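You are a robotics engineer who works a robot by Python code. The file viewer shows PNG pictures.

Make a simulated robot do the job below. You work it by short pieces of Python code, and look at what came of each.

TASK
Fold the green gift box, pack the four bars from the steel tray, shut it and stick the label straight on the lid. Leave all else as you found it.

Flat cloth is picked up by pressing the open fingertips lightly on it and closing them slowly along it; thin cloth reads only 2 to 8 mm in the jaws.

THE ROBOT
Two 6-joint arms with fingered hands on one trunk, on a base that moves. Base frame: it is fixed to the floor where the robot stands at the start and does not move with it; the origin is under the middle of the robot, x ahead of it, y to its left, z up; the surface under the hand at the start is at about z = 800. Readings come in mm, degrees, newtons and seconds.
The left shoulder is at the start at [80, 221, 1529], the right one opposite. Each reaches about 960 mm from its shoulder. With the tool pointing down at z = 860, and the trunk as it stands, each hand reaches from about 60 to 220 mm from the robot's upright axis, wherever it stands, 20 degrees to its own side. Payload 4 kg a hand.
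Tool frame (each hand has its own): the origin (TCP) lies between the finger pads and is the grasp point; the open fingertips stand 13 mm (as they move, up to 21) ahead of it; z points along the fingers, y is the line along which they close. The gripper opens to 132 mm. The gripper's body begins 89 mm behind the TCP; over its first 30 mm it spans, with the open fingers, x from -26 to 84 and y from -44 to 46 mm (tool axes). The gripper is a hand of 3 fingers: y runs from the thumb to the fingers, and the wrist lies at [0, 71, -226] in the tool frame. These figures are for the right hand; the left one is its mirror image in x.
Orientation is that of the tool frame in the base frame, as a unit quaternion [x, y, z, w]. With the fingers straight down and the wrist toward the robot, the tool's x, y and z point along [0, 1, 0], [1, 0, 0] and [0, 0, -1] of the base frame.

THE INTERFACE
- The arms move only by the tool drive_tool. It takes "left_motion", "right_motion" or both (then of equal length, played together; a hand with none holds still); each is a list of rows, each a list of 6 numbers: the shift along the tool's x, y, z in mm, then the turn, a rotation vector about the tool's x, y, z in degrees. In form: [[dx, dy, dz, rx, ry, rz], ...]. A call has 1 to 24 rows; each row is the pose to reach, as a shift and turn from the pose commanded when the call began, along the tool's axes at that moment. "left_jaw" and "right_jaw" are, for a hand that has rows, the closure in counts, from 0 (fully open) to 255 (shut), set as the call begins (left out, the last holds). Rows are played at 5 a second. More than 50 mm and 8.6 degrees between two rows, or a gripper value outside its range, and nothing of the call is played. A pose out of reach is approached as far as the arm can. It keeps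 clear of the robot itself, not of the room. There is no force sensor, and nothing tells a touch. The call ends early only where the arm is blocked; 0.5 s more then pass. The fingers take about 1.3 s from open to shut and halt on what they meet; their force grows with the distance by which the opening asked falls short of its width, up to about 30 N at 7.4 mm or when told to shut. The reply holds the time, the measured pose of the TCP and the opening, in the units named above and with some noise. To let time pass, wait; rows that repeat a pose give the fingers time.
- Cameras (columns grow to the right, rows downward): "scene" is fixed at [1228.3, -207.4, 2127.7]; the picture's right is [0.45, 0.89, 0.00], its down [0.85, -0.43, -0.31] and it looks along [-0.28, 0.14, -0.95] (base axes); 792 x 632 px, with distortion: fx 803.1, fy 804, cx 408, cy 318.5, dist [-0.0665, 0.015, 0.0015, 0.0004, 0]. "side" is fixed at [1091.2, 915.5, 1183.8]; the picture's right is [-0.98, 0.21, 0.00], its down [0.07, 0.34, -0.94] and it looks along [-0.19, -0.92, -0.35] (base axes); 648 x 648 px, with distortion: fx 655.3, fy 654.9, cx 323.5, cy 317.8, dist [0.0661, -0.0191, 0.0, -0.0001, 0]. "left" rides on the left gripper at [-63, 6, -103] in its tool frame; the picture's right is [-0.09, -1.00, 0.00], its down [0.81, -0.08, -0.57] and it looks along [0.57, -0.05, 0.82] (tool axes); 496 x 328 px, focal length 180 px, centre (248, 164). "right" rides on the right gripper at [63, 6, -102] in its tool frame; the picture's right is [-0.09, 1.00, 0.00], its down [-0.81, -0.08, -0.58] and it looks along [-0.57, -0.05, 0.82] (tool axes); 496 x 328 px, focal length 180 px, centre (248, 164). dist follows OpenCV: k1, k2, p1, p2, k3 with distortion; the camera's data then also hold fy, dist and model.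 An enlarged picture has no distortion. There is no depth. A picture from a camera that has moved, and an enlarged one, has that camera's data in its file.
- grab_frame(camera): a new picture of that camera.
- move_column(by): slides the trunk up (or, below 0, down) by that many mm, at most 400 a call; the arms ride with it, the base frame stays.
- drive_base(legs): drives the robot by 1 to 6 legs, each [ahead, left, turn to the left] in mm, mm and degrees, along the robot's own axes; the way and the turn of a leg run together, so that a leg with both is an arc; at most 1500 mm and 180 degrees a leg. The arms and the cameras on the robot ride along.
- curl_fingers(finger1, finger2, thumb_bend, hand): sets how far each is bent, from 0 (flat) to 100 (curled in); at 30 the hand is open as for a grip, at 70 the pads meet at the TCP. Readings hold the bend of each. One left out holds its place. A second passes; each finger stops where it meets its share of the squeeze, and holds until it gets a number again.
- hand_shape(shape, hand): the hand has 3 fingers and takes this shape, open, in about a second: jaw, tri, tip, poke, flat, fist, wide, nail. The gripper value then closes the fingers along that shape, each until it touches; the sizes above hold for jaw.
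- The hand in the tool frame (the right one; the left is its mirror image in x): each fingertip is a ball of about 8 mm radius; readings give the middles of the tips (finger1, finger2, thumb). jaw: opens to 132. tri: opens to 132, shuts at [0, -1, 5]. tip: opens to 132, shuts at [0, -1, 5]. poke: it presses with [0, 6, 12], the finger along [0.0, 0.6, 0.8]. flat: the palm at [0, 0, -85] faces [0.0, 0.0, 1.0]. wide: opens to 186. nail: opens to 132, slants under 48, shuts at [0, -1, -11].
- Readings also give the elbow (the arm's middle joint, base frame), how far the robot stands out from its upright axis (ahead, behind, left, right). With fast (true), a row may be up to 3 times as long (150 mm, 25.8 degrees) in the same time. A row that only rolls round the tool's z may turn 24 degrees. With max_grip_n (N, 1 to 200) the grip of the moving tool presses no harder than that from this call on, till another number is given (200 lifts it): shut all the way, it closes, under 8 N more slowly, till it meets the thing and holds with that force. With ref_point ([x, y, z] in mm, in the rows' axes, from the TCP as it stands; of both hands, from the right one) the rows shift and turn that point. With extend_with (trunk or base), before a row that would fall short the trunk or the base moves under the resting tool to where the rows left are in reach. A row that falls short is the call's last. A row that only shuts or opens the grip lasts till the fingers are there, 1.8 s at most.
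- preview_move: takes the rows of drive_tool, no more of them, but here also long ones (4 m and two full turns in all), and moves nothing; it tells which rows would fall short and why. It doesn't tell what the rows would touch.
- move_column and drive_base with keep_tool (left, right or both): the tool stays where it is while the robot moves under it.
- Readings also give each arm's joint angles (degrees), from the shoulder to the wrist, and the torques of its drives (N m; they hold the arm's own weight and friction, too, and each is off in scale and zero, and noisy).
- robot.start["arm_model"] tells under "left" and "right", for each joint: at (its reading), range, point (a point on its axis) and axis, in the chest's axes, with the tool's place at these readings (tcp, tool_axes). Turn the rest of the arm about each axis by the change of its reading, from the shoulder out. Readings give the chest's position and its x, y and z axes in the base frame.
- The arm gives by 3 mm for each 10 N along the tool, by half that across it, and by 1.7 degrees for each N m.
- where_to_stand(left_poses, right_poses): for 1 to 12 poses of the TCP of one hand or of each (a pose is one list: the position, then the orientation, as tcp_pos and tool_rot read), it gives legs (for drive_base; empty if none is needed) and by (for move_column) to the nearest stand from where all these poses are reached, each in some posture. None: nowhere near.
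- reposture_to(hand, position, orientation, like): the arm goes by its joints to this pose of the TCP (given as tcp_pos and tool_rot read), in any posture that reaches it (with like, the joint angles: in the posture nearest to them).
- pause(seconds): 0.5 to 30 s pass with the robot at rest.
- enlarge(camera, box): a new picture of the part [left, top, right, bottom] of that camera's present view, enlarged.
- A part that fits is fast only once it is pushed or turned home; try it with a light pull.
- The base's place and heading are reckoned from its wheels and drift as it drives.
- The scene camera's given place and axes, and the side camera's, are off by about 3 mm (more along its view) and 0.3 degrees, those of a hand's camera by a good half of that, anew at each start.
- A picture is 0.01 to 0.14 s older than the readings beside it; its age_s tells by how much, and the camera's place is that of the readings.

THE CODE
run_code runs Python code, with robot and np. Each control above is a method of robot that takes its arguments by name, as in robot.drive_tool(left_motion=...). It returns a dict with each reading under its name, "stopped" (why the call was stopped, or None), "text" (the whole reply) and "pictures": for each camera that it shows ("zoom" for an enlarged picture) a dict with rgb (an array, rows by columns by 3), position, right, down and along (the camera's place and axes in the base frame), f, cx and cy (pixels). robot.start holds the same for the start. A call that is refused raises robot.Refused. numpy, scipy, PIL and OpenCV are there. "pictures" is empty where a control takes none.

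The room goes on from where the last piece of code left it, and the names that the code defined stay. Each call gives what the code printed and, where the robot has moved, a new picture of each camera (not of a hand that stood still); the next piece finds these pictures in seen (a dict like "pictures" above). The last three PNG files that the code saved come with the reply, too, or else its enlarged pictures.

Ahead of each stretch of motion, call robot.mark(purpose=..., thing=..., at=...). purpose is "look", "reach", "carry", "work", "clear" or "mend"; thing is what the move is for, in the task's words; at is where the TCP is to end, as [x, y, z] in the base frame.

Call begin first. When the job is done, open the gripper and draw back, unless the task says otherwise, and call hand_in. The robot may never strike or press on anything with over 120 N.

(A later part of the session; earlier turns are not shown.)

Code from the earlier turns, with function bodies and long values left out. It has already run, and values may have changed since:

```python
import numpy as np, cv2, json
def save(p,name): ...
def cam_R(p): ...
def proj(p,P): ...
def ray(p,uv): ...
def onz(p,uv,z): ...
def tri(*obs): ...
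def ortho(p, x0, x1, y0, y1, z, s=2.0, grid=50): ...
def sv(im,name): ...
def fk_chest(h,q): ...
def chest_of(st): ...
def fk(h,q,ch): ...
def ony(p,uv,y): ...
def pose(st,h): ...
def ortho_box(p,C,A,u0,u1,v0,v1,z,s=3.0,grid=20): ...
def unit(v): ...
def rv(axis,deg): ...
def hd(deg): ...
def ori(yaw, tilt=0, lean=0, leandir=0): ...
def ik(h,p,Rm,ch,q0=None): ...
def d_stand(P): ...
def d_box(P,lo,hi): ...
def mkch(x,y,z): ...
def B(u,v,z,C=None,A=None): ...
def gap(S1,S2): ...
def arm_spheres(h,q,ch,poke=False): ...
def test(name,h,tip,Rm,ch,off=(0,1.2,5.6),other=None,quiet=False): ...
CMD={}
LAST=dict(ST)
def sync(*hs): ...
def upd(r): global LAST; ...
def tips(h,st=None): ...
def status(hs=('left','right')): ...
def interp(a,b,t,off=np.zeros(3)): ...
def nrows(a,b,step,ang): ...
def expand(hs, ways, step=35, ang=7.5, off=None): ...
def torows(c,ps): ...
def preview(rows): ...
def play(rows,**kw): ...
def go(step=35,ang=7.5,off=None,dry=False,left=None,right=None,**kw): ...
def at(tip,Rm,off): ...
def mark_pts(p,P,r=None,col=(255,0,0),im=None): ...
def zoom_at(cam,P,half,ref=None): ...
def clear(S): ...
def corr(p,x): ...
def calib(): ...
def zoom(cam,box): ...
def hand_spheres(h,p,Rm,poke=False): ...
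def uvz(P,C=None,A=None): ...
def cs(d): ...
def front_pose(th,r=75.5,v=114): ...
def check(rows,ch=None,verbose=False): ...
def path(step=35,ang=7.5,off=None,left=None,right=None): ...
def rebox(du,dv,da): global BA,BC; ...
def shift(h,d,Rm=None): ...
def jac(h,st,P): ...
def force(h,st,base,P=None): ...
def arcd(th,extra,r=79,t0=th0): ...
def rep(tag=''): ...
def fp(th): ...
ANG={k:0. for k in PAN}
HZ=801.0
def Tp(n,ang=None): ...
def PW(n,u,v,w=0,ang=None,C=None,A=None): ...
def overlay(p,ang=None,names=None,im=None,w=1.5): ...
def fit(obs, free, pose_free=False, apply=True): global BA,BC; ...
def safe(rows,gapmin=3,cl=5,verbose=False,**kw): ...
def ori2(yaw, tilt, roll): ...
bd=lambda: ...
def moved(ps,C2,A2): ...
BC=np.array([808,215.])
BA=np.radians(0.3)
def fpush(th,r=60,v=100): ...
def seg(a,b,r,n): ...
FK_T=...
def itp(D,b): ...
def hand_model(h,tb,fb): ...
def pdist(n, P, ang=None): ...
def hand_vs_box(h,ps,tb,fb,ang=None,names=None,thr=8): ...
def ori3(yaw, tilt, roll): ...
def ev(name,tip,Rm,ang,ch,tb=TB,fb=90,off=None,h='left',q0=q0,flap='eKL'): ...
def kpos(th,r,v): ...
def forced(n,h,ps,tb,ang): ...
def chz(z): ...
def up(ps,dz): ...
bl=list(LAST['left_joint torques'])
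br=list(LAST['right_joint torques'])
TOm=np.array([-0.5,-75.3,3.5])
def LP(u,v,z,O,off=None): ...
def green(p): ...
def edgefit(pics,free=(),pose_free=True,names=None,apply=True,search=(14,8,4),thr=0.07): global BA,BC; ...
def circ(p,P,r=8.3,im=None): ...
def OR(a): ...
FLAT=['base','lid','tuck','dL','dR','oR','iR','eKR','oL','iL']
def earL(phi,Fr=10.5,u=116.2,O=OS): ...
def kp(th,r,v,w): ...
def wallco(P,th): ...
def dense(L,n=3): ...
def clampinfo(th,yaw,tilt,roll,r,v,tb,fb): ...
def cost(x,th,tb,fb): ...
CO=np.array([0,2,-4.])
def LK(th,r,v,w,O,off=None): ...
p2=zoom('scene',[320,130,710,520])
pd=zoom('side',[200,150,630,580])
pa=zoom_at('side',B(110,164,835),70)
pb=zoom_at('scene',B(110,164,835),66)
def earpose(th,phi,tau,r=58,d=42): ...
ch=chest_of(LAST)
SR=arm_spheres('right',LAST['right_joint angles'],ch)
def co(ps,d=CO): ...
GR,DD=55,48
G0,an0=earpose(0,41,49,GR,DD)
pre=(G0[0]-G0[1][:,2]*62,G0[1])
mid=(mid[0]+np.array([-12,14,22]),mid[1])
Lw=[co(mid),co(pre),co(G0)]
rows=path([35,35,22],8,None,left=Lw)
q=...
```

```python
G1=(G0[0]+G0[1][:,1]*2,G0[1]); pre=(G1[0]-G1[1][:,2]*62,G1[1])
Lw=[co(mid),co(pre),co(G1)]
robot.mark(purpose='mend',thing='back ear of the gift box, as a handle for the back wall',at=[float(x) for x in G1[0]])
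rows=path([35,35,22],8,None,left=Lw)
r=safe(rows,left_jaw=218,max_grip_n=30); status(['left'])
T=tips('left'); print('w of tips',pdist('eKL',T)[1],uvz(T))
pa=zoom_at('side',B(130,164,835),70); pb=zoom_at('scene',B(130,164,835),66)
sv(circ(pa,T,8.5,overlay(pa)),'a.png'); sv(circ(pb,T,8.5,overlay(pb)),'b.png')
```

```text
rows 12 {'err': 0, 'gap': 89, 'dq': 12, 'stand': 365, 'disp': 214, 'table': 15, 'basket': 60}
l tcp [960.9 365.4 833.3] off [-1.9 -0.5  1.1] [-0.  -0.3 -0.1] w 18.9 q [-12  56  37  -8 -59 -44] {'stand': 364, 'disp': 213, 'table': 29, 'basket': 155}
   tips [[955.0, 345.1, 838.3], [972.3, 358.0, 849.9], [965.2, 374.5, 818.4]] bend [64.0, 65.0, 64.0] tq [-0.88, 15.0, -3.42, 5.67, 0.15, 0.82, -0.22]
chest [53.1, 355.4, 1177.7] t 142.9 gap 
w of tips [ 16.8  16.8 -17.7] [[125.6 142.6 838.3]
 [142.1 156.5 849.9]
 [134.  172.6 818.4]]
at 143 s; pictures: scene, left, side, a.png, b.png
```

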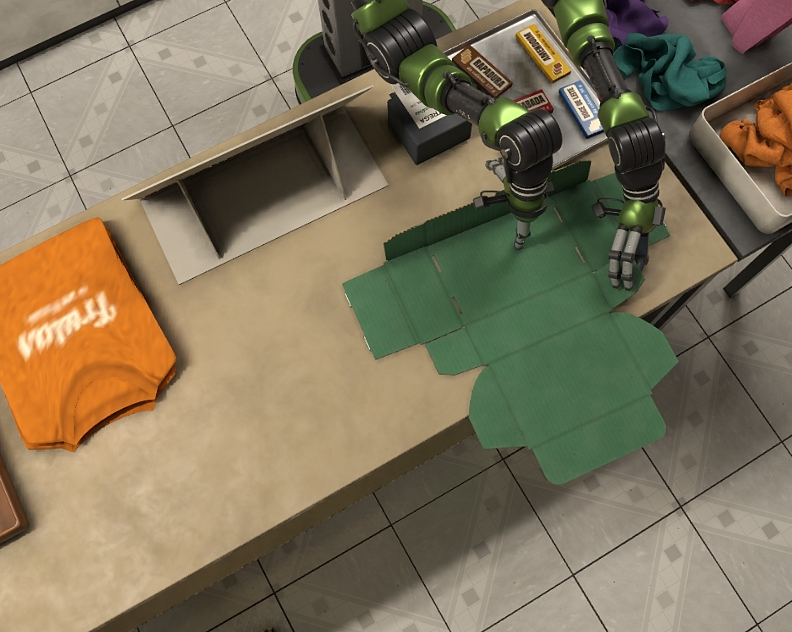

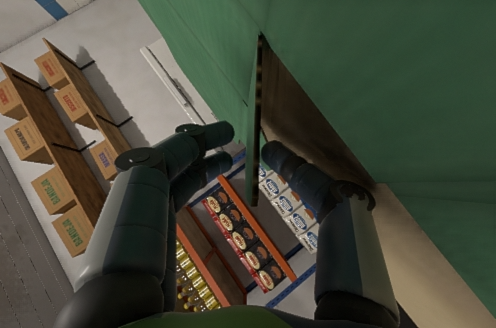

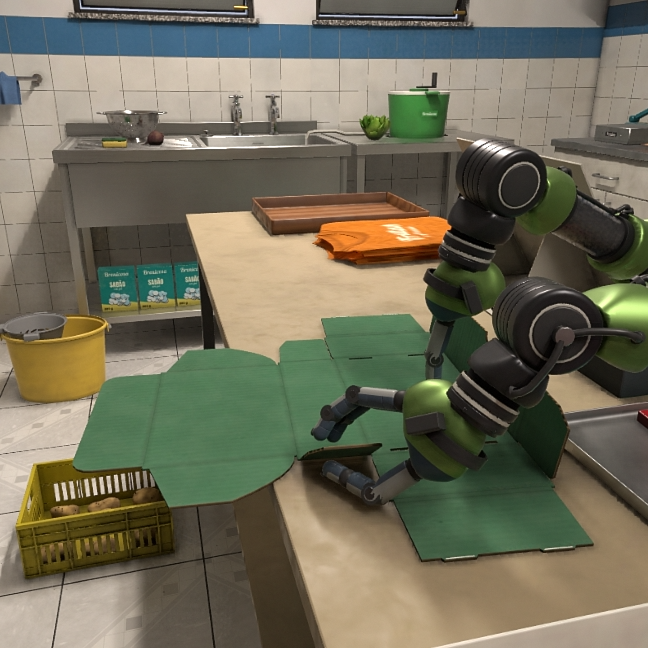

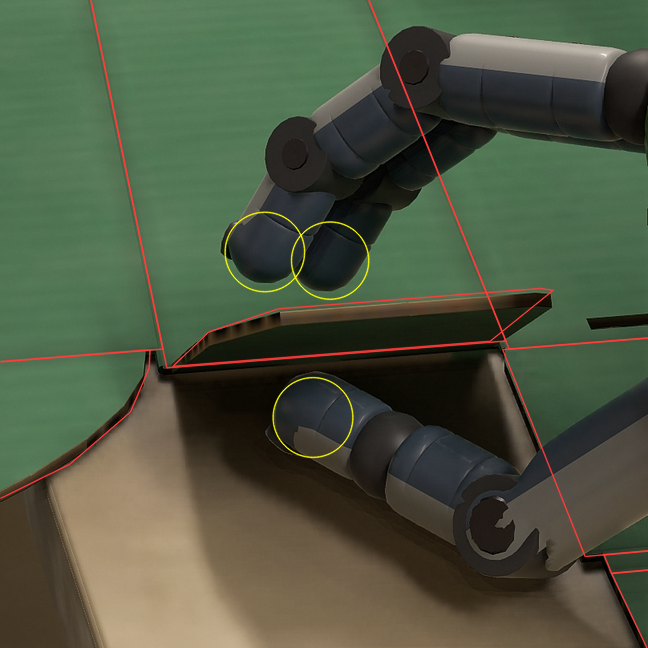

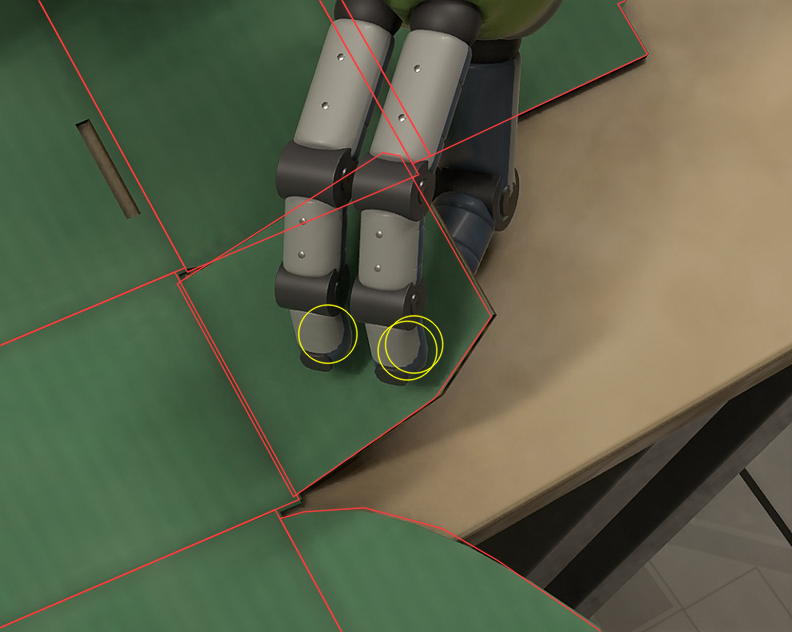

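```python
CO2=np.array([0,2,-2.5]); GR=54
robot.mark(purpose='work',thing='back wall of the gift box: fold it up by its ear',at=[float(x) for x in earpose(45,58,9,GR,DD)[0][0]])
r=play({'left':[CMD['left']]},left_jaw=255,max_grip_n=30); print(LAST['left_width'],LAST['left_bend'])
Lw=[co(earpose(*a,GR,DD)[0],CO2) for a in ((2,52,46),(10,58,40),(20,60,32),(32,60,21),(45,58,9))]
rows=path(14,6,None,left=Lw)
r=safe(rows); status()
T=tips('left'); print(uvz(T),'FL',force('left',LAST,bl)[0],'FR',force('right',LAST,br)[0])
p2=zoom('scene',[320,130,710,520]); pd=zoom('side',[130,150,560,580])
sv(overlay(pd,{**ANG,'K':43,'eKL':58}),'a.png'); sv(overlay(p2,{**ANG,'K':43,'eKL':58}),'b.png')
```

```text
0.0 [71.0, 71.0, 72.0]
rows 9 {'err': 0, 'gap': 45, 'dq': 8, 'stand': 320, 'disp': 181, 'table': 34, 'basket': 158}
l tcp [914.2 359.3 868.5] off [-2.8  0.1  0.6] [ 0.2 -0.7  0.3] w 0.2 q [-14  43  66 -20 -60 -68] {'stand': 324, 'disp': 180, 'table': 44, 'basket': 158}
   tips [[908.0, 349.0, 859.4], [920.9, 352.7, 878.2], [918.8, 363.6, 864.7]] bend [70.0, 71.0, 72.0] tq [0.11, 22.0, -3.76, 10.5, 0.21, 3.28, 0.42]
r tcp [737.3 253.  843.2] off [ 2.7  2.2 17.9] [-0.4 -4.4  0.9] w 130.9 q [ -10   49   68   -6  -99 -162] {'stand': 64, 'disp': 26, 'table': 73, 'basket': 366}
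   tips [[665.0, 252.2, 864.8], [670.1, 276.1, 864.7], [797.8, 243.6, 813.6]] bend [30.0, 30.0, 30.0] tq [3.94, 0.55, 1.68, -5.11, -1.0, -0.33, -0.02]
chest [52.8, 356.4, 1176.3] t 146.9 gap 68
[[ 78.4 143.8 859.4]
 [ 91.1 148.3 878.2]
 [ 88.3 159.  864.7]] FL [6.  1.3 8.3] FR [  4.7  -4.4 -35.3]
at 147 s; pictures: scene, left, side, a.png, b.png
```

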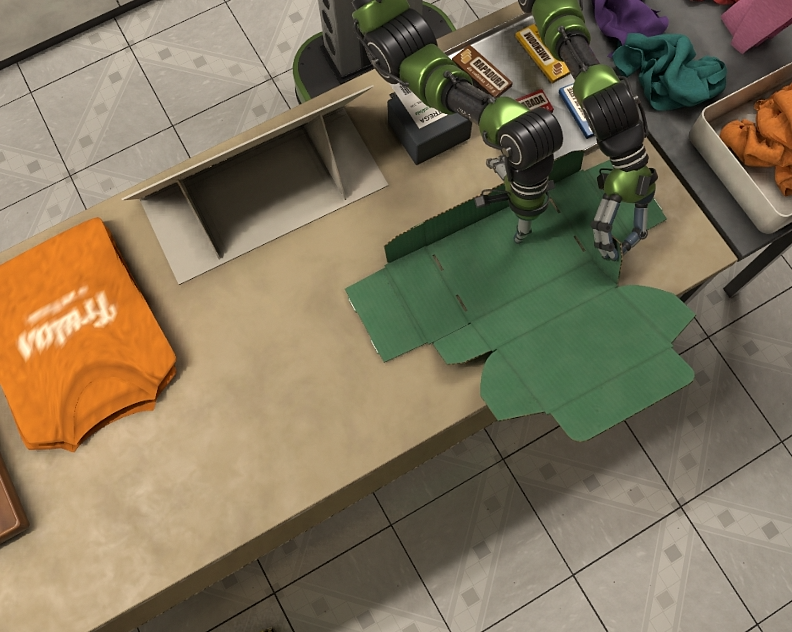

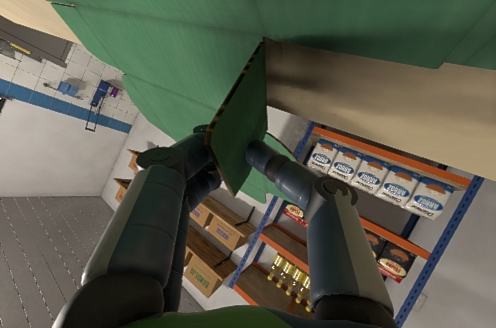

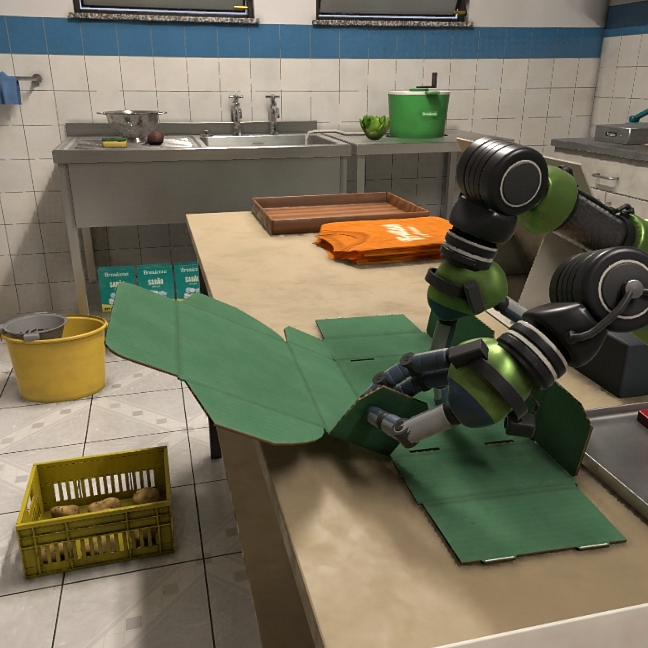

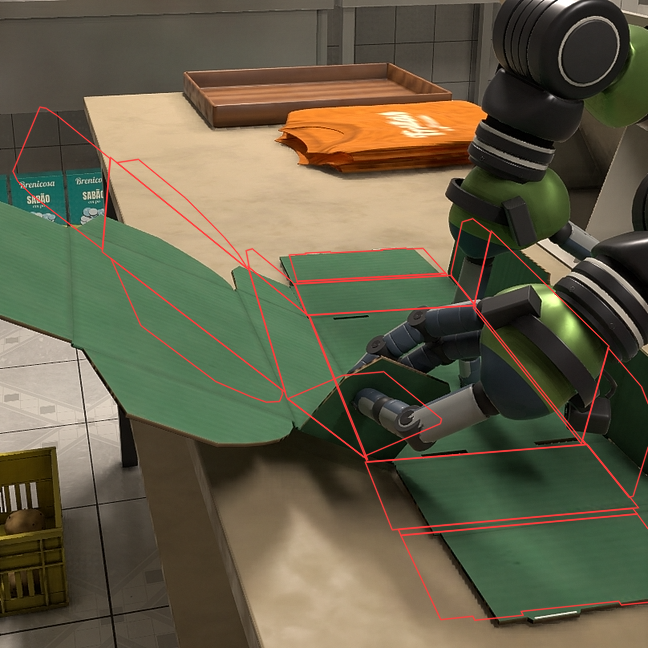

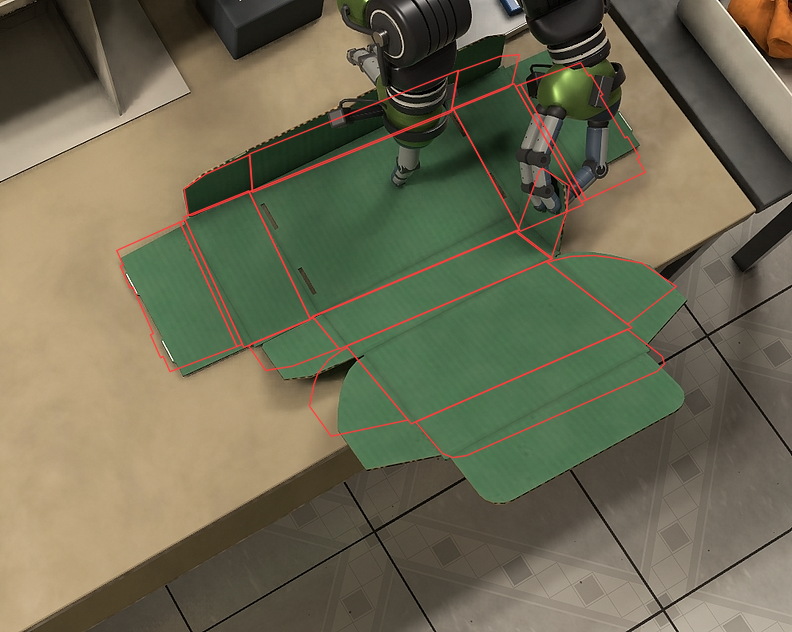

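```python
rebox_=None
BC=BC+np.array([-7,3.]); BA=BA+np.radians(3.6)
edgefit([p2],names=['oR','iR','oL','iL'],search=(24,14,8,4))
ANG.update(K=29,lid=-6,tuck=-1,eKL=60)
pd=zoom('side',[60,200,490,630])
edgefit([p2,pd],free=['K','lid'],pose_free=False,names=['lid','tuck','dL','dR','eKR'],search=(30,16,8,4))
T=tips('left'); Pp=(T[0]+T[1])/4+T[2]/2+np.array([1,-2,0]); wc=wallco(Pp,ANG['K'])[0]; print('pinch r,v,w',wc,'phi',np.degrees(np.arctan2(wc[2],wc[1]-124.5)),'d',np.hypot(wc[2],wc[1]-124.5))
ANG['eKL']=np.degrees(np.arctan2(wc[2],wc[1]-124.5))
sv(overlay(pd),'a.png'); sv(overlay(p2),'b.png'); print('R',uvz(tips('right')[2]))
```

```text
{} [-3.1  2.6  0.5] med 0.23 {'oR': 12, 'iR': 40, 'oL': 15, 'iL': 18}
box [811.4 215.6] 0.8050220083727795
{'K': np.float64(28.3), 'lid': np.float64(-1.9)} [] med 1.05 {'lid': 7, 'tuck': 68, 'dL': 52, 'dR': 57, 'eKR': 35}
pinch r,v,w [ 55.1 138.2  45. ] phi 73.10701600766059 d 47.03974836448188
R [-13.2  28.3 813.6]
at 147 s; pictures: a.png, b.png
```

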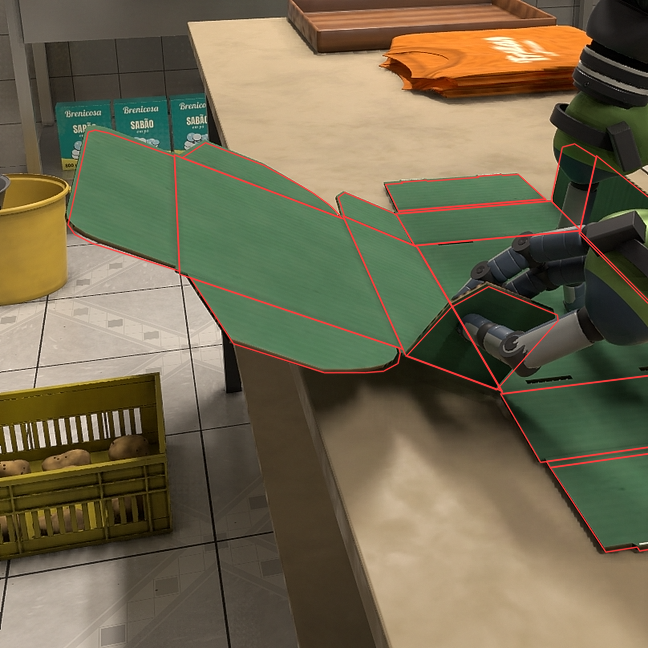

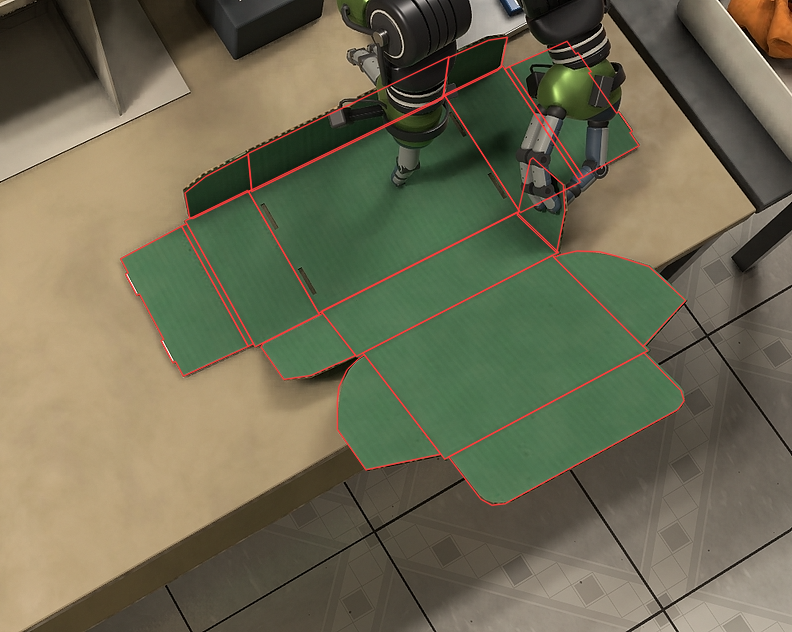

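```python
def earpose2(th,phi,phih,tau,r,d):
    (p,O),an=earpose(th,phi,tau,r,d); P=p+O@np.array([0,0,5.]); O2=earpose(th,phih,tau,r,d)[0][1]; return (P-O2@np.array([0,0,5.]),O2),an
# present twist
(ps,_)=earpose(28.3,60,0,55,47); zt=ps[1].T@CMD['left'][1][:,2]; print('z in ear axes',zt, np.degrees(np.arctan2(zt[0],zt[2])))
offs=np.array(LAST['left_tcp_pos'])-CMD['left'][0]; print(CMD['left'][0]-earpose2(28.3,73,60,25,55,47)[0][0])
KEY=((38,78,62,15),(50,78,62,3),(62,77,61,-10),(74,74,58,-23),(86,68,53,-35))
q=np.array(LAST['left_joint angles'],float); ch=chest_of(LAST); SR=arm_spheres('right',LAST['right_joint angles'],ch)
Lw=[]
for k in KEY:
    ps,an=earpose2(*k,54,46); q,e=ik('left',*ps,ch,q); S=arm_spheres('left',q,ch); Lw.append(co(ps,np.array([0,1.5,-2.5])))
    print(k,'e%.1f'%e,q[[0,1,3,4,5,6]].round().astype(int),list(clear(S).values()),'gap',gap(S,SR),hand_vs_box('left',ps,68,68,an,thr=22))
```

```text
z in ear axes [0.4 0.1 0.9] 21.01655999901478
[ 3.2  1.7 -1.2]
(38, 78, 62, 15) e0.0 [-18  43  68 -29 -69 -58] [286, 158, 44, 181] gap 36 {'thumb/eKL': 2, 'fing/eKL': 0}
(50, 78, 62, 3) e0.0 [-18  40  73 -29 -68 -64] [282, 155, 31, 180] gap 43 {'thumb/eKL': 2, 'fing/eKL': 1}
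(62, 77, 61, -10) e0.0 [-18  38  77 -28 -68 -71] [279, 154, 21, 180] gap 50 {'thumb/eKL': 2, 'fing/eKL': 1, 'cam/eFL': 21}
(74, 74, 58, -23) e0.0 [-18  36  80 -27 -66 -79] [281, 154, 12, 179] gap 55 {'thumb/eKL': 2, 'fing/eKL': 0, 'cam/eFL': 14}
(86, 68, 53, -35) e0.0 [-17  34  83 -26 -63 -88] [287, 150, 1, 175] gap 64 {'thumb/eKL': 2, 'fing/eKL': -1, 'cam/eFL': 11}
at 147 s; pictures: none, as the robot has not moved
```

```python
def TP(tb): return np.array([0,*itp(FK_T,tb)[1]])
for z in (1176,1200,1225,1250):
    c=chz(z); print('chest',z)
    for k in ((86,68,53,-35),(86,68,53,-43)):
        ps,an=earpose2(*k,54,46); qq,e=ik('left',*ps,c,q); S=arm_spheres('left',qq,c); print('  ',k,'e%.1f'%e,list(clear(S).values()),'elbow',S[11+3+4][0].round() if 0 else S[-4][0].round())
    for nm,th,O,r,v in (('trans',46,ori3(-66,80,42),56,114),('c88',88,ori3(-83,66,82),56,116),('c116',116,ori3(-84,68,83),57,117),('c138',138,ori3(-86,58,83),57,117)):
        ev('  '+nm,kp(th,r,v,-10.5),O,{**ANG,'K':th,'eKL':40 if th<50 else -3,'lid':0 if th<110 else 105-th},c,tb=56,fb=56 if th<50 else 90,off=TP(56),q0=np.array([-3,42,0,61,47,-53,-121.]))
```

```text
chest 1176
   (86, 68, 53, -35) e0.0 [287, 150, 1, 175] elbow [359. 507. 883.]
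   (86, 68, 53, -43) e0.0 [279, 162, 21, 188] elbow [379. 498. 903.]
  trans   e 0.0 [ -7  52  40  29 -47 -93] w [787 498 950] [400, 234, 17, 95] forced 27 {'thumb/K': 1, 'thumb/eKL': 1, 'body/eKL': 1}
  c88     e 0.0 [  -5   48   50   46  -46 -151] w [776 523 964] [408, 240, 25, 80] forced 0 {'thumb/K': 1, 'thumb/eKL': 4, 'fing/K': 5, 'fing/eKL': -3, 'fing/dL': -1}
  c116    e 0.0 [  -5   42   59   48  -49 -150] w [751 530 955] [393, 222, 21, 70] forced 0 {'thumb/K': 1, 'thumb/eKL': 3, 'fing/eKL': -4, 'fing/dL': -2}
  c138    e 0.0 [  -6   41   66   36  -56 -147] w [740 513 980] [380, 204, 32, 97] forced 0 {'thumb/K': 1, 'thumb/eKL': 3, 'fing/lid': 2, 'fing/eKL': -6, 'fing/dL': -8, 'body/dL': -2}
chest 1200
   (86, 68, 53, -35) e0.0 [288, 150, 20, 175] elbow [352. 509. 901.]
   (86, 68, 53, -43) e0.0 [279, 164, 39, 188] elbow [373. 500. 921.]
  trans   e 0.0 [ -7  53  34  32 -42 -97] w [787 498 950] [401, 243, 17, 95] forced 27 {'thumb/K': 1, 'thumb/eKL': 1, 'body/eKL': 1}
  c88     e 0.0 [  -5   48   46   49  -43 -155] w [776 523 964] [408, 246, 25, 80] forced 0 {'thumb/K': 1, 'thumb/eKL': 4, 'fing/K': 5, 'fing/eKL': -3, 'fing/dL': -1}
  c116    e 0.0 [  -5   42   56   50  -46 -154] w [751 530 955] [393, 222, 21, 70] forced 0 {'thumb/K': 1, 'thumb/eKL': 3, 'fing/eKL': -4, 'fing/dL': -2}
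  c138    e 0.0 [  -6   40   63   38  -53 -150] w [740 513 980] [380, 204, 32, 97] forced 0 {'thumb/K': 1, 'thumb/eKL': 3, 'fing/lid': 2, 'fing/eKL': -6, 'fing/dL': -8, 'body/dL': -2}
chest 1225
   (86, 68, 53, -35) e0.0 [288, 150, 41, 175] elbow [347. 511. 922.]
   (86, 68, 53, -43) e0.0 [279, 167, 59, 188] elbow [367. 502. 940.]
  trans   e 0.0 [  -7   56   25   36  -37 -103] w [787 498 950] [400, 248, 17, 95] forced 27 {'thumb/K': 1, 'thumb/eKL': 1, 'body/eKL': 1}
  c88     e 0.0 [  -5   49   40   53  -40 -161] w [776 523 964] [408, 246, 25, 81] forced 0 {'thumb/K': 1, 'thumb/eKL': 4, 'fing/K': 5, 'fing/eKL': -3, 'fing/dL': -1}
  c116    e 0.0 [  -5   42   52   53  -44 -159] w [751 530 955] [393, 222, 21, 71] forced 0 {'thumb/K': 1, 'thumb/eKL': 3, 'fing/eKL': -4, 'fing/dL': -2}
  c138    e 0.0 [  -6   40   60   40  -50 -153] w [740 513 980] [380, 204, 32, 97] forced 0 {'thumb/K': 1, 'thumb/eKL': 3, 'fing/lid': 2, 'fing/eKL': -6, 'fing/dL': -8, 'body/dL': -2}
chest 1250
   (86, 68, 53, -35) e0.0 [288, 150, 54, 175] elbow [343. 512. 944.]
   (86, 68, 53, -43) e0.0 [279, 166, 71, 188] elbow [363. 503. 961.]
  trans   e 4.2 [  -7   60   12   44  -29 -112] w [782 496 952] [397, 251, 18, 98] forced 27 {'thumb/K': 1, 'thumb/eKL': 1, 'body/eKL': 1}
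  c88     e 0.0 [  -5   50   33   59  -37 -168] w [776 523 964] [408, 246, 25, 82] forced 0 {'thumb/K': 1, 'thumb/eKL': 4, 'fing/K': 5, 'fing/eKL': -3, 'fing/dL': -1}
  c116    e 0.0 [  -5   43   47   58  -41 -164] w [751 530 955] [393, 222, 21, 71] forced 0 {'thumb/K': 1, 'thumb/eKL': 3, 'fing/eKL': -4, 'fing/dL': -2}
  c138    e 0.0 [  -6   40   56   42  -47 -156] w [740 513 980] [380, 204, 32, 97] forced 0 {'thumb/K': 1, 'thumb/eKL': 3, 'fing/lid': 2, 'fing/eKL': -6, 'fing/dL': -8, 'body/dL': -2}
at 147 s; pictures: none, as the robot has not moved
```

```python
KEY=((38,78,62,12),(50,78,62,-1),(62,77,61,-15),(74,74,58,-29),(87,69,54,-43))
Lw=[co(earpose2(*k,54,46)[0],np.array([0,1.5,-2.5])) for k in KEY]
robot.mark(purpose='work',thing='back wall of the gift box: fold it up by its ear',at=[float(x) for x in Lw[-1][0]])
rows=path(9,6,None,left=Lw)
r=safe(rows,left_jaw=255,max_grip_n=27); status()
T=tips('left'); print(uvz(T),'FL',force('left',LAST,bl)[0],'FR',force('right',LAST,br)[0])
p2=zoom('scene',[320,130,710,520]); pd=zoom('side',[200,150,630,580])
edgefit([p2],names=['oR','iR','oL','iL'],search=(30,14,8,4))
sv(overlay(pd,{**ANG,'K':80,'eKL':70}),'a.png'); sv(overlay(p2,{**ANG,'K':80,'eKL':70}),'b.png')
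```

```text
rows 10 {'err': 0, 'gap': 33, 'dq': 5, 'stand': 276, 'disp': 156, 'table': 17, 'basket': 168}
l tcp [848.1 361.8 866.1] off [0.6 1.1 7.9] [-0.3 -1.   0.4] w 0.2 q [-18  37  81 -29 -68 -90] {'stand': 274, 'disp': 155, 'table': 16, 'basket': 189}
   tips [[840.3, 357.3, 854.0], [854.9, 353.7, 872.7], [855.3, 367.7, 863.1]] bend [70.0, 72.0, 71.0] tq [-1.29, 13.05, -4.09, 6.7, 0.27, -0.01, -0.58]
r tcp [736.2 251.8 841.5] off [ 1.6  1.  16.2] [-0.5 -4.1  0.6] w 130.9 q [ -10   48   69   -6  -99 -162] {'stand': 64, 'disp': 26, 'table': 73, 'basket': 366}
   tips [[664.0, 251.6, 863.5], [669.2, 275.4, 863.3], [809.0, 240.4, 811.2]] bend [30.0, 30.0, 30.0] tq [4.43, 6.18, 1.62, -4.32, -1.06, 1.79, 0.0]
chest [51.0, 356.1, 1176.4] t 149.5 gap 51
[[ 31.  141.3 854. ]
 [ 45.5 137.6 872.7]
 [ 46.  151.5 863.1]] FL [-7.9  4.2  3.1] FR [ 13.9  -3.8 -33.5]
{} [-3.1 -0.1  0.9] med 0.74 {'oR': 14, 'iR': 40, 'oL': 13, 'iL': 18}
box [808.2 215.5] 1.7555458548867475
at 149 s; pictures: scene, left, side, a.png, b.png
```

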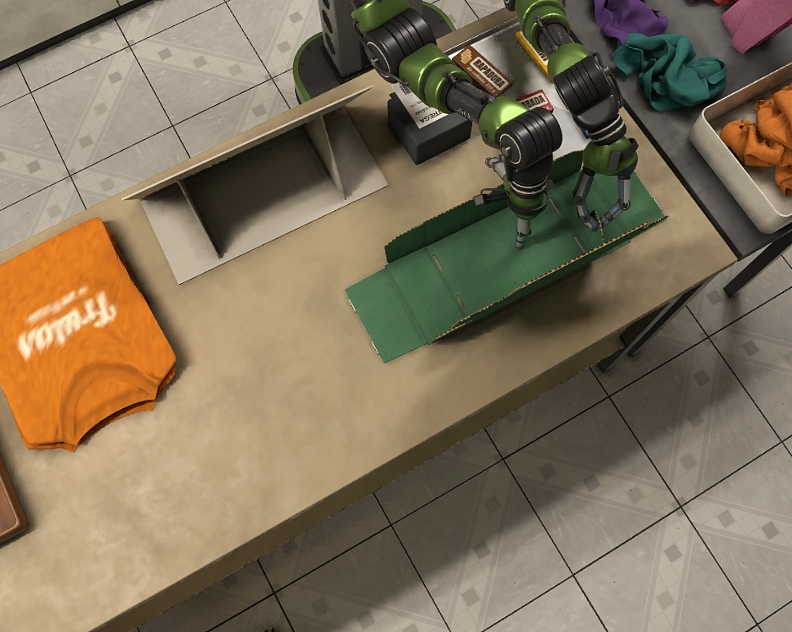

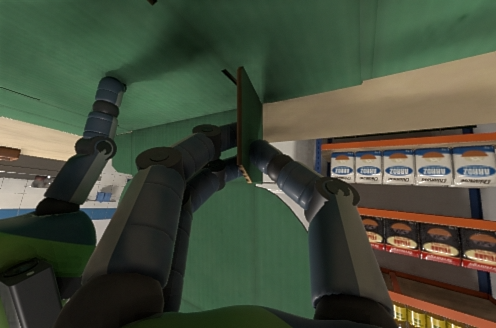

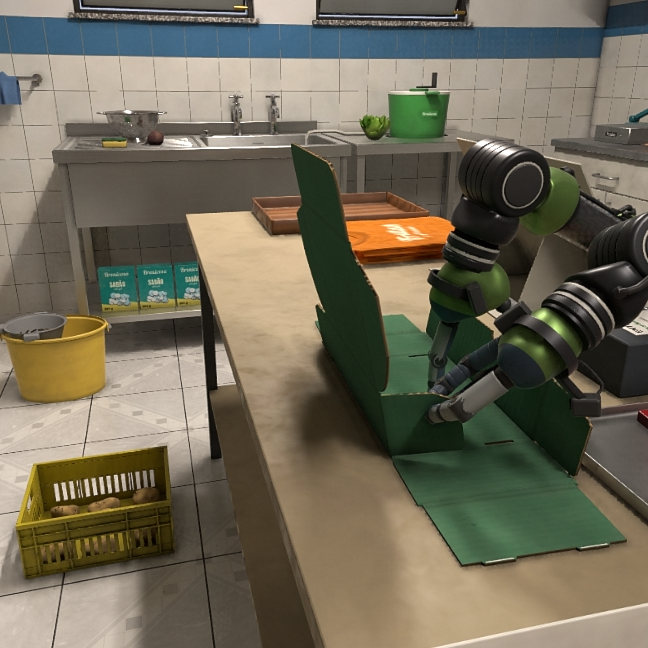

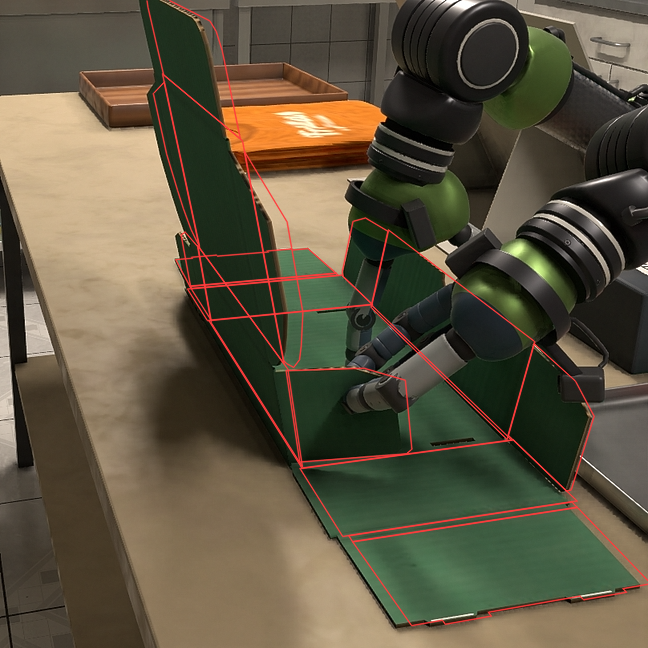

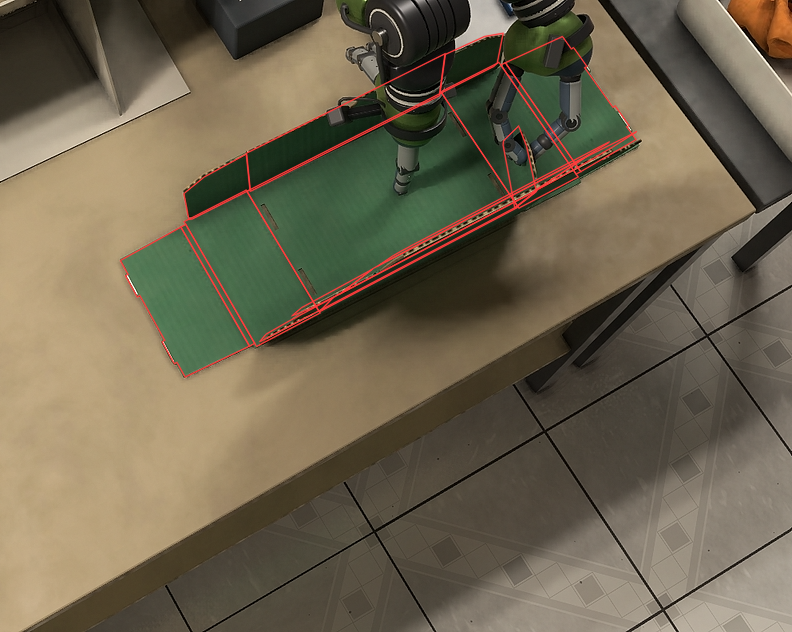

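```python
BC=np.array([811.4,215.6]); BA=np.radians(0.8)
pd=zoom('side',[200,130,640,580])
edgefit([p2,pd],names=['oR','iR','oL','iL'],search=(10,6,4))
ANG.update(K=78,lid=0,tuck=0,eKL=70)
edgefit([pd],free=['K'],pose_free=False,names=['lid','tuck','dL','dR','K'],search=(20,10,5))
T=tips('left'); Pp=(T[0]+T[1])/4+T[2]/2+np.array([1,-2,0]); wc=wallco(Pp,ANG['K'])[0]; print('pinch r,v,w',wc,'phi',np.degrees(np.arctan2(wc[2],wc[1]-124.5)),'d',np.hypot(wc[2],wc[1]-124.5))
ANG['eKL']=np.degrees(np.arctan2(wc[2],wc[1]-124.5))
sv(overlay(pd),'a.png'); sv(overlay(p2),'b.png'); print('R',uvz(tips('right')[2]))
```

```text
{} [ 0.7 -0.2  0.1] med 0.62 {'oR': 25, 'iR': 65, 'oL': 44, 'iL': 52}
box [812.1 215.4] 0.9410203714990162
{'K': np.float64(78.3)} [] med 0.38 {'lid': 15, 'tuck': 45, 'dL': 27, 'dR': 30, 'K': 38}
pinch r,v,w [ 53.2 143.6  50.1] phi 69.15561227652438 d 53.626587580092306
R [ -2.6  25.1 811.2]
at 149 s; pictures: a.png, b.png
```

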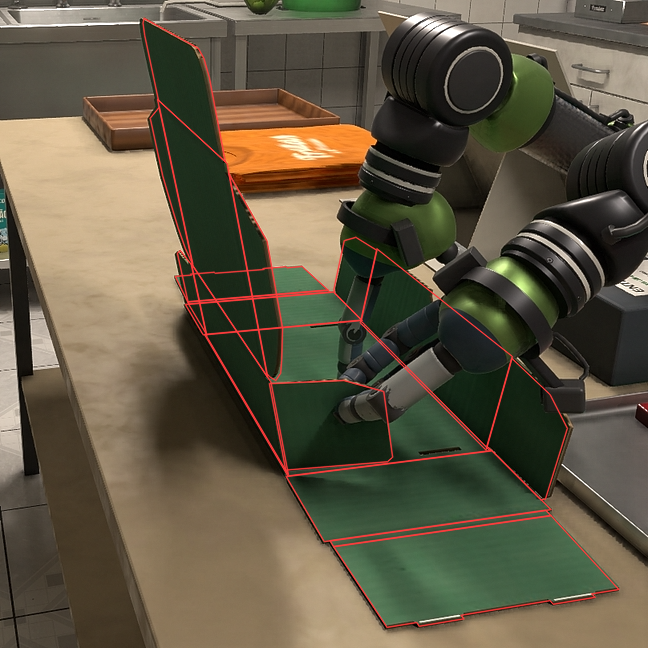

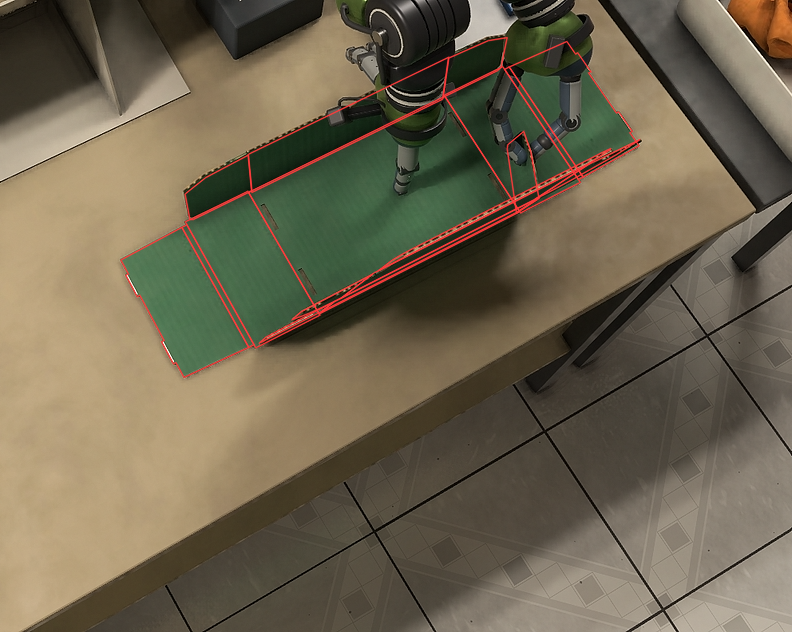

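```python
def about_crease(ps,dth,drot,u0=81):
    c=B(u0,0,HZ); ax=-(B(0,1,0)-B(0,0,0)); P=ps[0]+ps[1]@np.array([0,0,5.]); P2=rv(ax,dth)@(P-c)+c; O=rv(ax,drot)@ps[1]; return (P2-O@np.array([0,0,5.]),O)
ch=chest_of(LAST); q=np.array(LAST['left_joint angles'],float); now=pose(LAST,'left')
print(hand_vs_box('left',now,70,70,thr=25))
for dr in (0,-4,-8):
    ps=about_crease(now,10,dr); qq,e=ik('left',*ps,ch,q); print(dr,ps[0],clear(arm_spheres('left',qq,ch)),hand_vs_box('left',ps,70,70,{**ANG,'K':88},thr=25))
for th in (35,43):
  for tb in (45,56):
    for O,nm in ((ori3(-66,80,38),'a'),(ori3(-70,84,34),'b'),(ori3(-72,80,45),'c')):
        ev(f'{th} {tb} {nm}',kp(th,56,114,-13),O,{**ANG,'K':th,'eKL':40},ch,tb=tb,fb=tb,off=TP(tb),q0=np.array([-7,52,0,40,29,-47,-93.]))
```

```text
{'thumb/eKL': -2, 'fing/eKL': -4, 'cam/eFL': 21}
0 [838.  361.6 858.3] {'stand': 273, 'disp': 152, 'table': 9, 'basket': 186} {'thumb/eKL': -2, 'fing/eKL': -3, 'cam/eFL': 9}
-4 [838.3 361.6 858.5] {'stand': 275, 'disp': 161, 'table': 20, 'basket': 187} {'thumb/eKL': -2, 'fing/eKL': -3, 'cam/eFL': 16}
-8 [838.5 361.6 858.6] {'stand': 279, 'disp': 170, 'table': 32, 'basket': 189} {'thumb/eKL': -2, 'fing/eKL': -3, 'cam/eFL': 24}
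35 45 a   e 0.0 [ -7  54  38  29 -49 -90] w [790 493 958] [398, 235, 25, 102] forced 37 {'thumb/K': 0, 'thumb/eKL': 1, 'body/eKL': -2}
35 45 b   e 0.0 [  -6   60   23   42  -46 -102] w [805 513 947] [406, 257, 23, 80] forced 30 {'thumb/K': 1, 'thumb/eKL': 2, 'body/eKL': 4}
35 45 c   e 0.0 [  -6   56   32   38  -45 -107] w [797 506 948] [403, 246, 14, 86] forced 33 {'thumb/K': 1, 'thumb/eKL': 1, 'body/eKL': 2}
35 56 a   e 0.0 [ -7  58  27  33 -43 -96] w [800 499 943] [400, 245, 10, 90] forced 23 {'thumb/table': 1, 'thumb/K': 3, 'thumb/eKL': 4, 'body/eKL': -1}
35 56 b   e 7.5 [  -5   65   12   46  -40 -107] w [805 515 935] [407, 264, 10, 74] forced 17 {'thumb/table': -4, 'thumb/K': 3, 'body/eKL': 2}
35 56 c   e 3.0 [  -6   65   12   46  -36 -119] w [805 511 936] [404, 262, 2, 79] forced 19 {'thumb/table': 3, 'thumb/K': 3, 'thumb/eKL': 5, 'body/eKL': 2, 'cam/table': 3, 'cam/oL': 0, 'cam/sL': 1, 'cam/iL': 4}
43 45 a   e 0.0 [ -8  52  42  28 -51 -89] w [787 493 965] [398, 233, 32, 106] forced 39 {'thumb/K': 0, 'thumb/eKL': 1, 'body/eKL': -1}
43 45 b   e 0.0 [ -6  58  30  40 -49 -98] w [802 513 955] [407, 253, 30, 83] forced 32 {'thumb/K': 1, 'thumb/eKL': 2, 'body/eKL': 4}
43 45 c   e 0.0 [  -6   54   37   36  -47 -105] w [793 506 955] [404, 242, 21, 89] forced 34 {'thumb/K': 1, 'thumb/eKL': 1, 'body/eKL': 2}
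43 56 a   e 0.0 [ -7  56  32  31 -46 -93] w [796 499 950] [400, 242, 17, 93] forced 25 {'thumb/K': 3, 'thumb/eKL': 4, 'body/eKL': 0}
43 56 b   e 3.3 [  -5   65   12   46  -42 -108] w [807 517 941] [407, 265, 16, 75] forced 18 {'thumb/table': 4, 'thumb/K': 3, 'body/eKL': 4}
43 56 c   e 0.0 [  -6   62   20   43  -40 -114] w [805 512 942] [405, 258, 8, 79] forced 20 {'thumb/K': 3, 'thumb/eKL': 5, 'body/eKL': 3}
at 149 s; pictures: none, as the robot has not moved
```

```python
c0=CMD['left']; top=about_crease(c0,10,-4)
Lw=[top]+[co(earpose2(*k,53,53)[0],np.array([0,1.5,-2.5])) for k in ((76,66,55,-27),(62,60,53,-10),(48,54,50,6))]
robot.mark(purpose='work',thing='back wall of the gift box: crease it upright and ease it back',at=[float(x) for x in Lw[-1][0]])
rows=path([8,12,12,12],6,None,left=Lw)
r=safe(rows); print(uvz(tips('left')))
robot.mark(purpose='clear',thing='back ear of the gift box',at=[float(x) for x in Lw[-1][0]])
r=play({'left':[CMD['left']]},left_jaw=180); status()
p2=zoom('scene',[320,130,710,520]); pd=zoom('side',[60,200,490,630])
edgefit([p2,zoom('side',[290,280,630,590])],names=['oR','iR','oL','iL'],search=(10,6,4))
ANG.update(K=43,lid=-2,eKL=46)
edgefit([p2,pd],free=['K','lid'],pose_free=False,names=['lid','tuck','dL','dR','eKR'],search=(40,20,8,4))
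sv(overlay(pd),'a.png'); sv(overlay(p2),'b.png')
```

```text
rows 8 {'err': 0, 'gap': 47, 'dq': 3, 'stand': 276, 'disp': 157, 'table': 11, 'basket': 131}
[[ 69.1 153.8 864.7]
 [ 85.  152.8 882.8]
 [ 82.6 164.  868.8]]
l tcp [888.1 375.5 869.8] off [-2.8 -1.5  1.1] [-0.3 -0.2  0. ] w 39.2 q [-11  38  75 -11 -60 -73] {'stand': 348, 'disp': 198, 'table': 19, 'basket': 131}
   tips [[871.3, 350.9, 869.7], [885.6, 352.6, 888.9], [904.3, 395.9, 855.3]] bend [58.0, 58.0, 58.0] tq [-0.76, 12.78, -3.41, 5.4, 0.01, 1.29, -0.06]
r tcp [738.9 252.5 841.6] off [ 4.3  1.7 16.3] [-0.5 -4.5  0.7] w 131.3 q [ -10   49   68   -6  -98 -162] {'stand': 64, 'disp': 27, 'table': 74, 'basket': 367}
   tips [[666.5, 252.1, 863.1], [671.7, 275.9, 863.0], [808.4, 241.4, 812.0]] bend [30.0, 30.0, 30.0] tq [1.45, 3.35, 1.63, -4.17, 0.11, -3.28, 0.0]
chest [51.3, 356.2, 1176.4] t 153.9 gap 90
{} [-0.  -0.3  0. ] med 0.71 {'oR': 14, 'iR': 79, 'oL': 41, 'iL': 46}
box [812.  215.1] 0.9622099220868618
{'K': np.float64(26.1), 'lid': np.float64(18.9)} [] med 0.67 {'dL': 8, 'dR': 6, 'eKR': 36, 'lid': 7, 'tuck': 8}
at 154 s; pictures: scene, right, left, side, a.png, b.png
```

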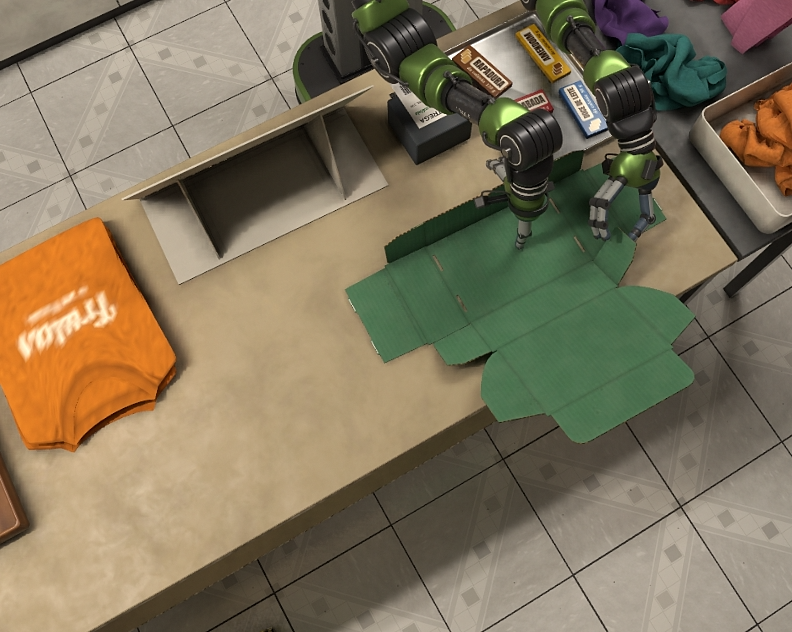

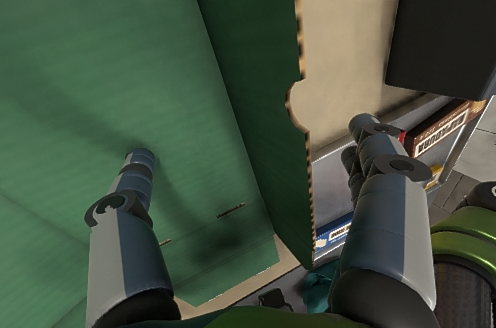

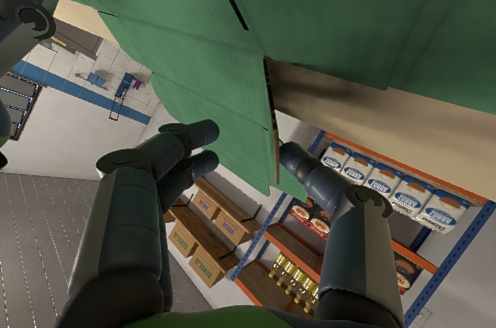

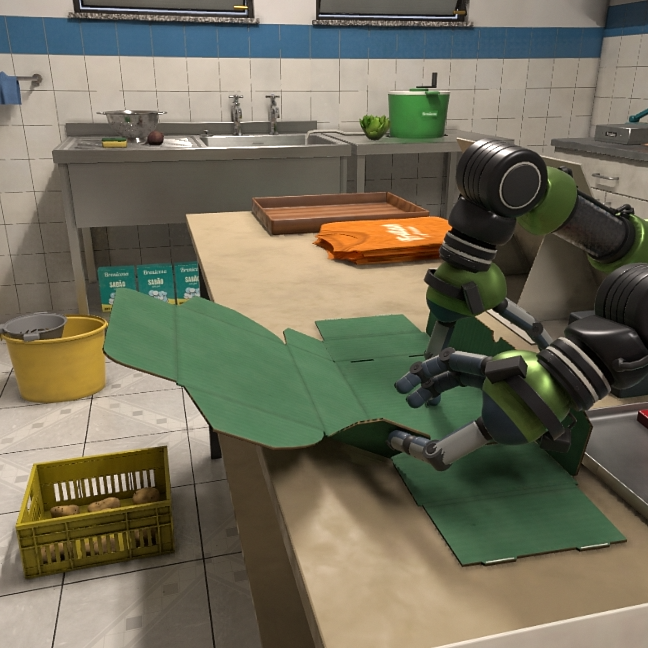

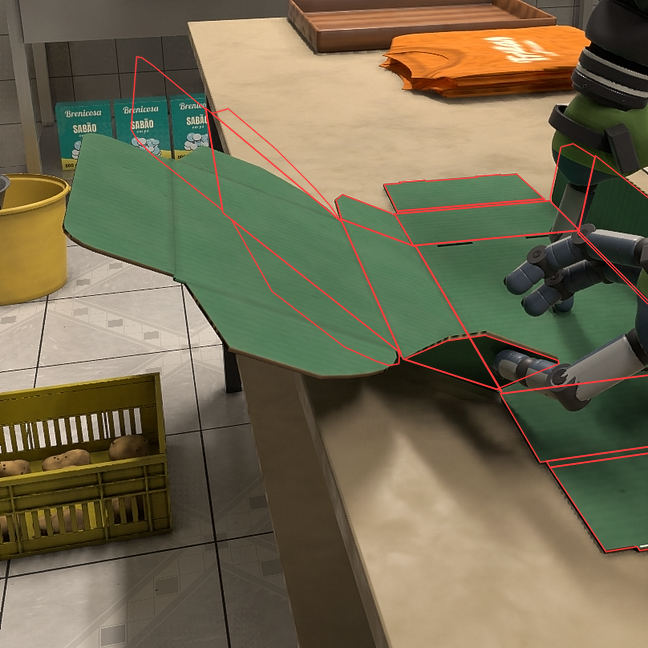

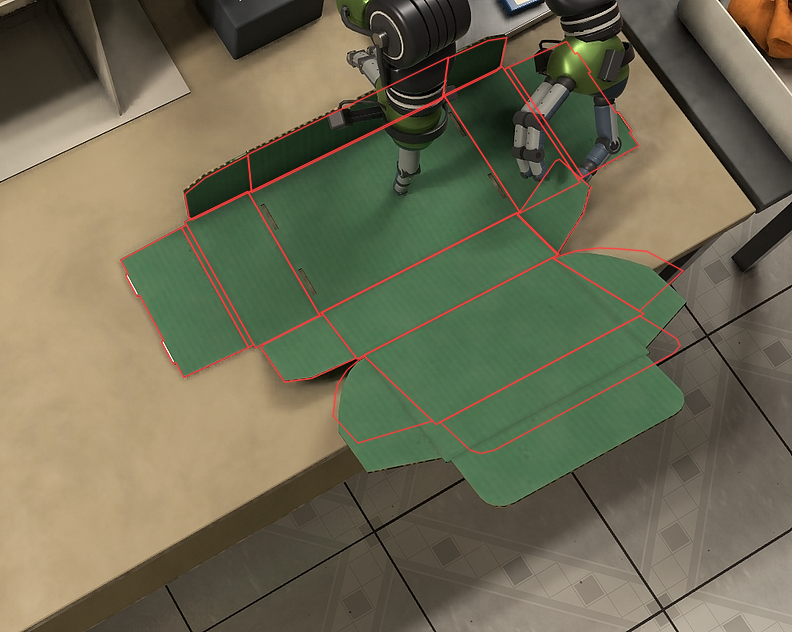

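```python
ANG.update(K=27,lid=-2,eKL=44)
edgefit([p2,pd],free=['K','lid','eKL'],pose_free=False,names=['lid','tuck','dL','dR','eKR','eKL'],search=(16,8,4))
ch=chest_of(LAST); q=np.array(LAST['left_joint angles'],float); print(uvz(tips('left')[2]))
for nm,P,O,K in (('a',B(104,192,826),ori3(-62,66,34),27),('b',B(124,170,814),ori3(-57,76,26),27),('c',B(136,140,813.5),ori3(-57,78,25),27),('d',B(139,113,813.5),ori3(-58,79,25),27),
               ('45',kp(45,58,113,-10.5),ori3(-67,79,42),45),('65',kp(65,58,113,-10.5),ori3(-76,74,60),65),('85',kp(85,58,113,-10.5),ori3(-83,66,80),85)):
    ev(nm,P,O,{**ANG,'K':K},ch,tb=45,fb=45,off=TP(45),q0=q)
```

```text
{'K': np.float64(27.1), 'lid': np.float64(-1.4), 'eKL': np.float64(47.1)} [] med 0.94 {'lid': 7, 'tuck': 83, 'dL': 59, 'dR': 60, 'eKR': 36, 'eKL': 38}
[ 95.3 179.2 855.3]
a         e 0.0 [ -5  49  57  13 -71 -79] w [ 773  526 1012] [414, 242, 59, 102] forced 19 {}
b         e 0.0 [ -5  50  49  20 -62 -71] w [781 523 976] [413, 242, 35, 88] forced 9 {}
c         e 0.0 [ -7  54  40  22 -56 -70] w [792 499 970] [400, 238, 31, 103] forced 27 {}
d         e 0.0 [ -9  56  34  23 -52 -71] w [796 477 966] [388, 232, 29, 121] forced 42 {'thumb/K': 2, 'thumb/eKL': 2, 'body/eKL': -5}
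45        e 0.0 [ -8  51  45  27 -50 -91] w [783 490 968] [397, 230, 33, 109] forced 41 {'thumb/K': -2, 'thumb/eKL': -2, 'body/eKL': 3}
65        e 0.0 [  -7   48   51   33  -49 -116] w [773 503 972] [397, 231, 31, 101] forced 35 {'thumb/K': -2, 'thumb/eKL': -1}
85        e 0.0 [  -6   46   56   42  -49 -145] w [763 515 972] [391, 231, 31, 91] forced 3 {'thumb/K': 1, 'thumb/eKL': 1}
at 154 s; pictures: none, as the robot has not moved
```

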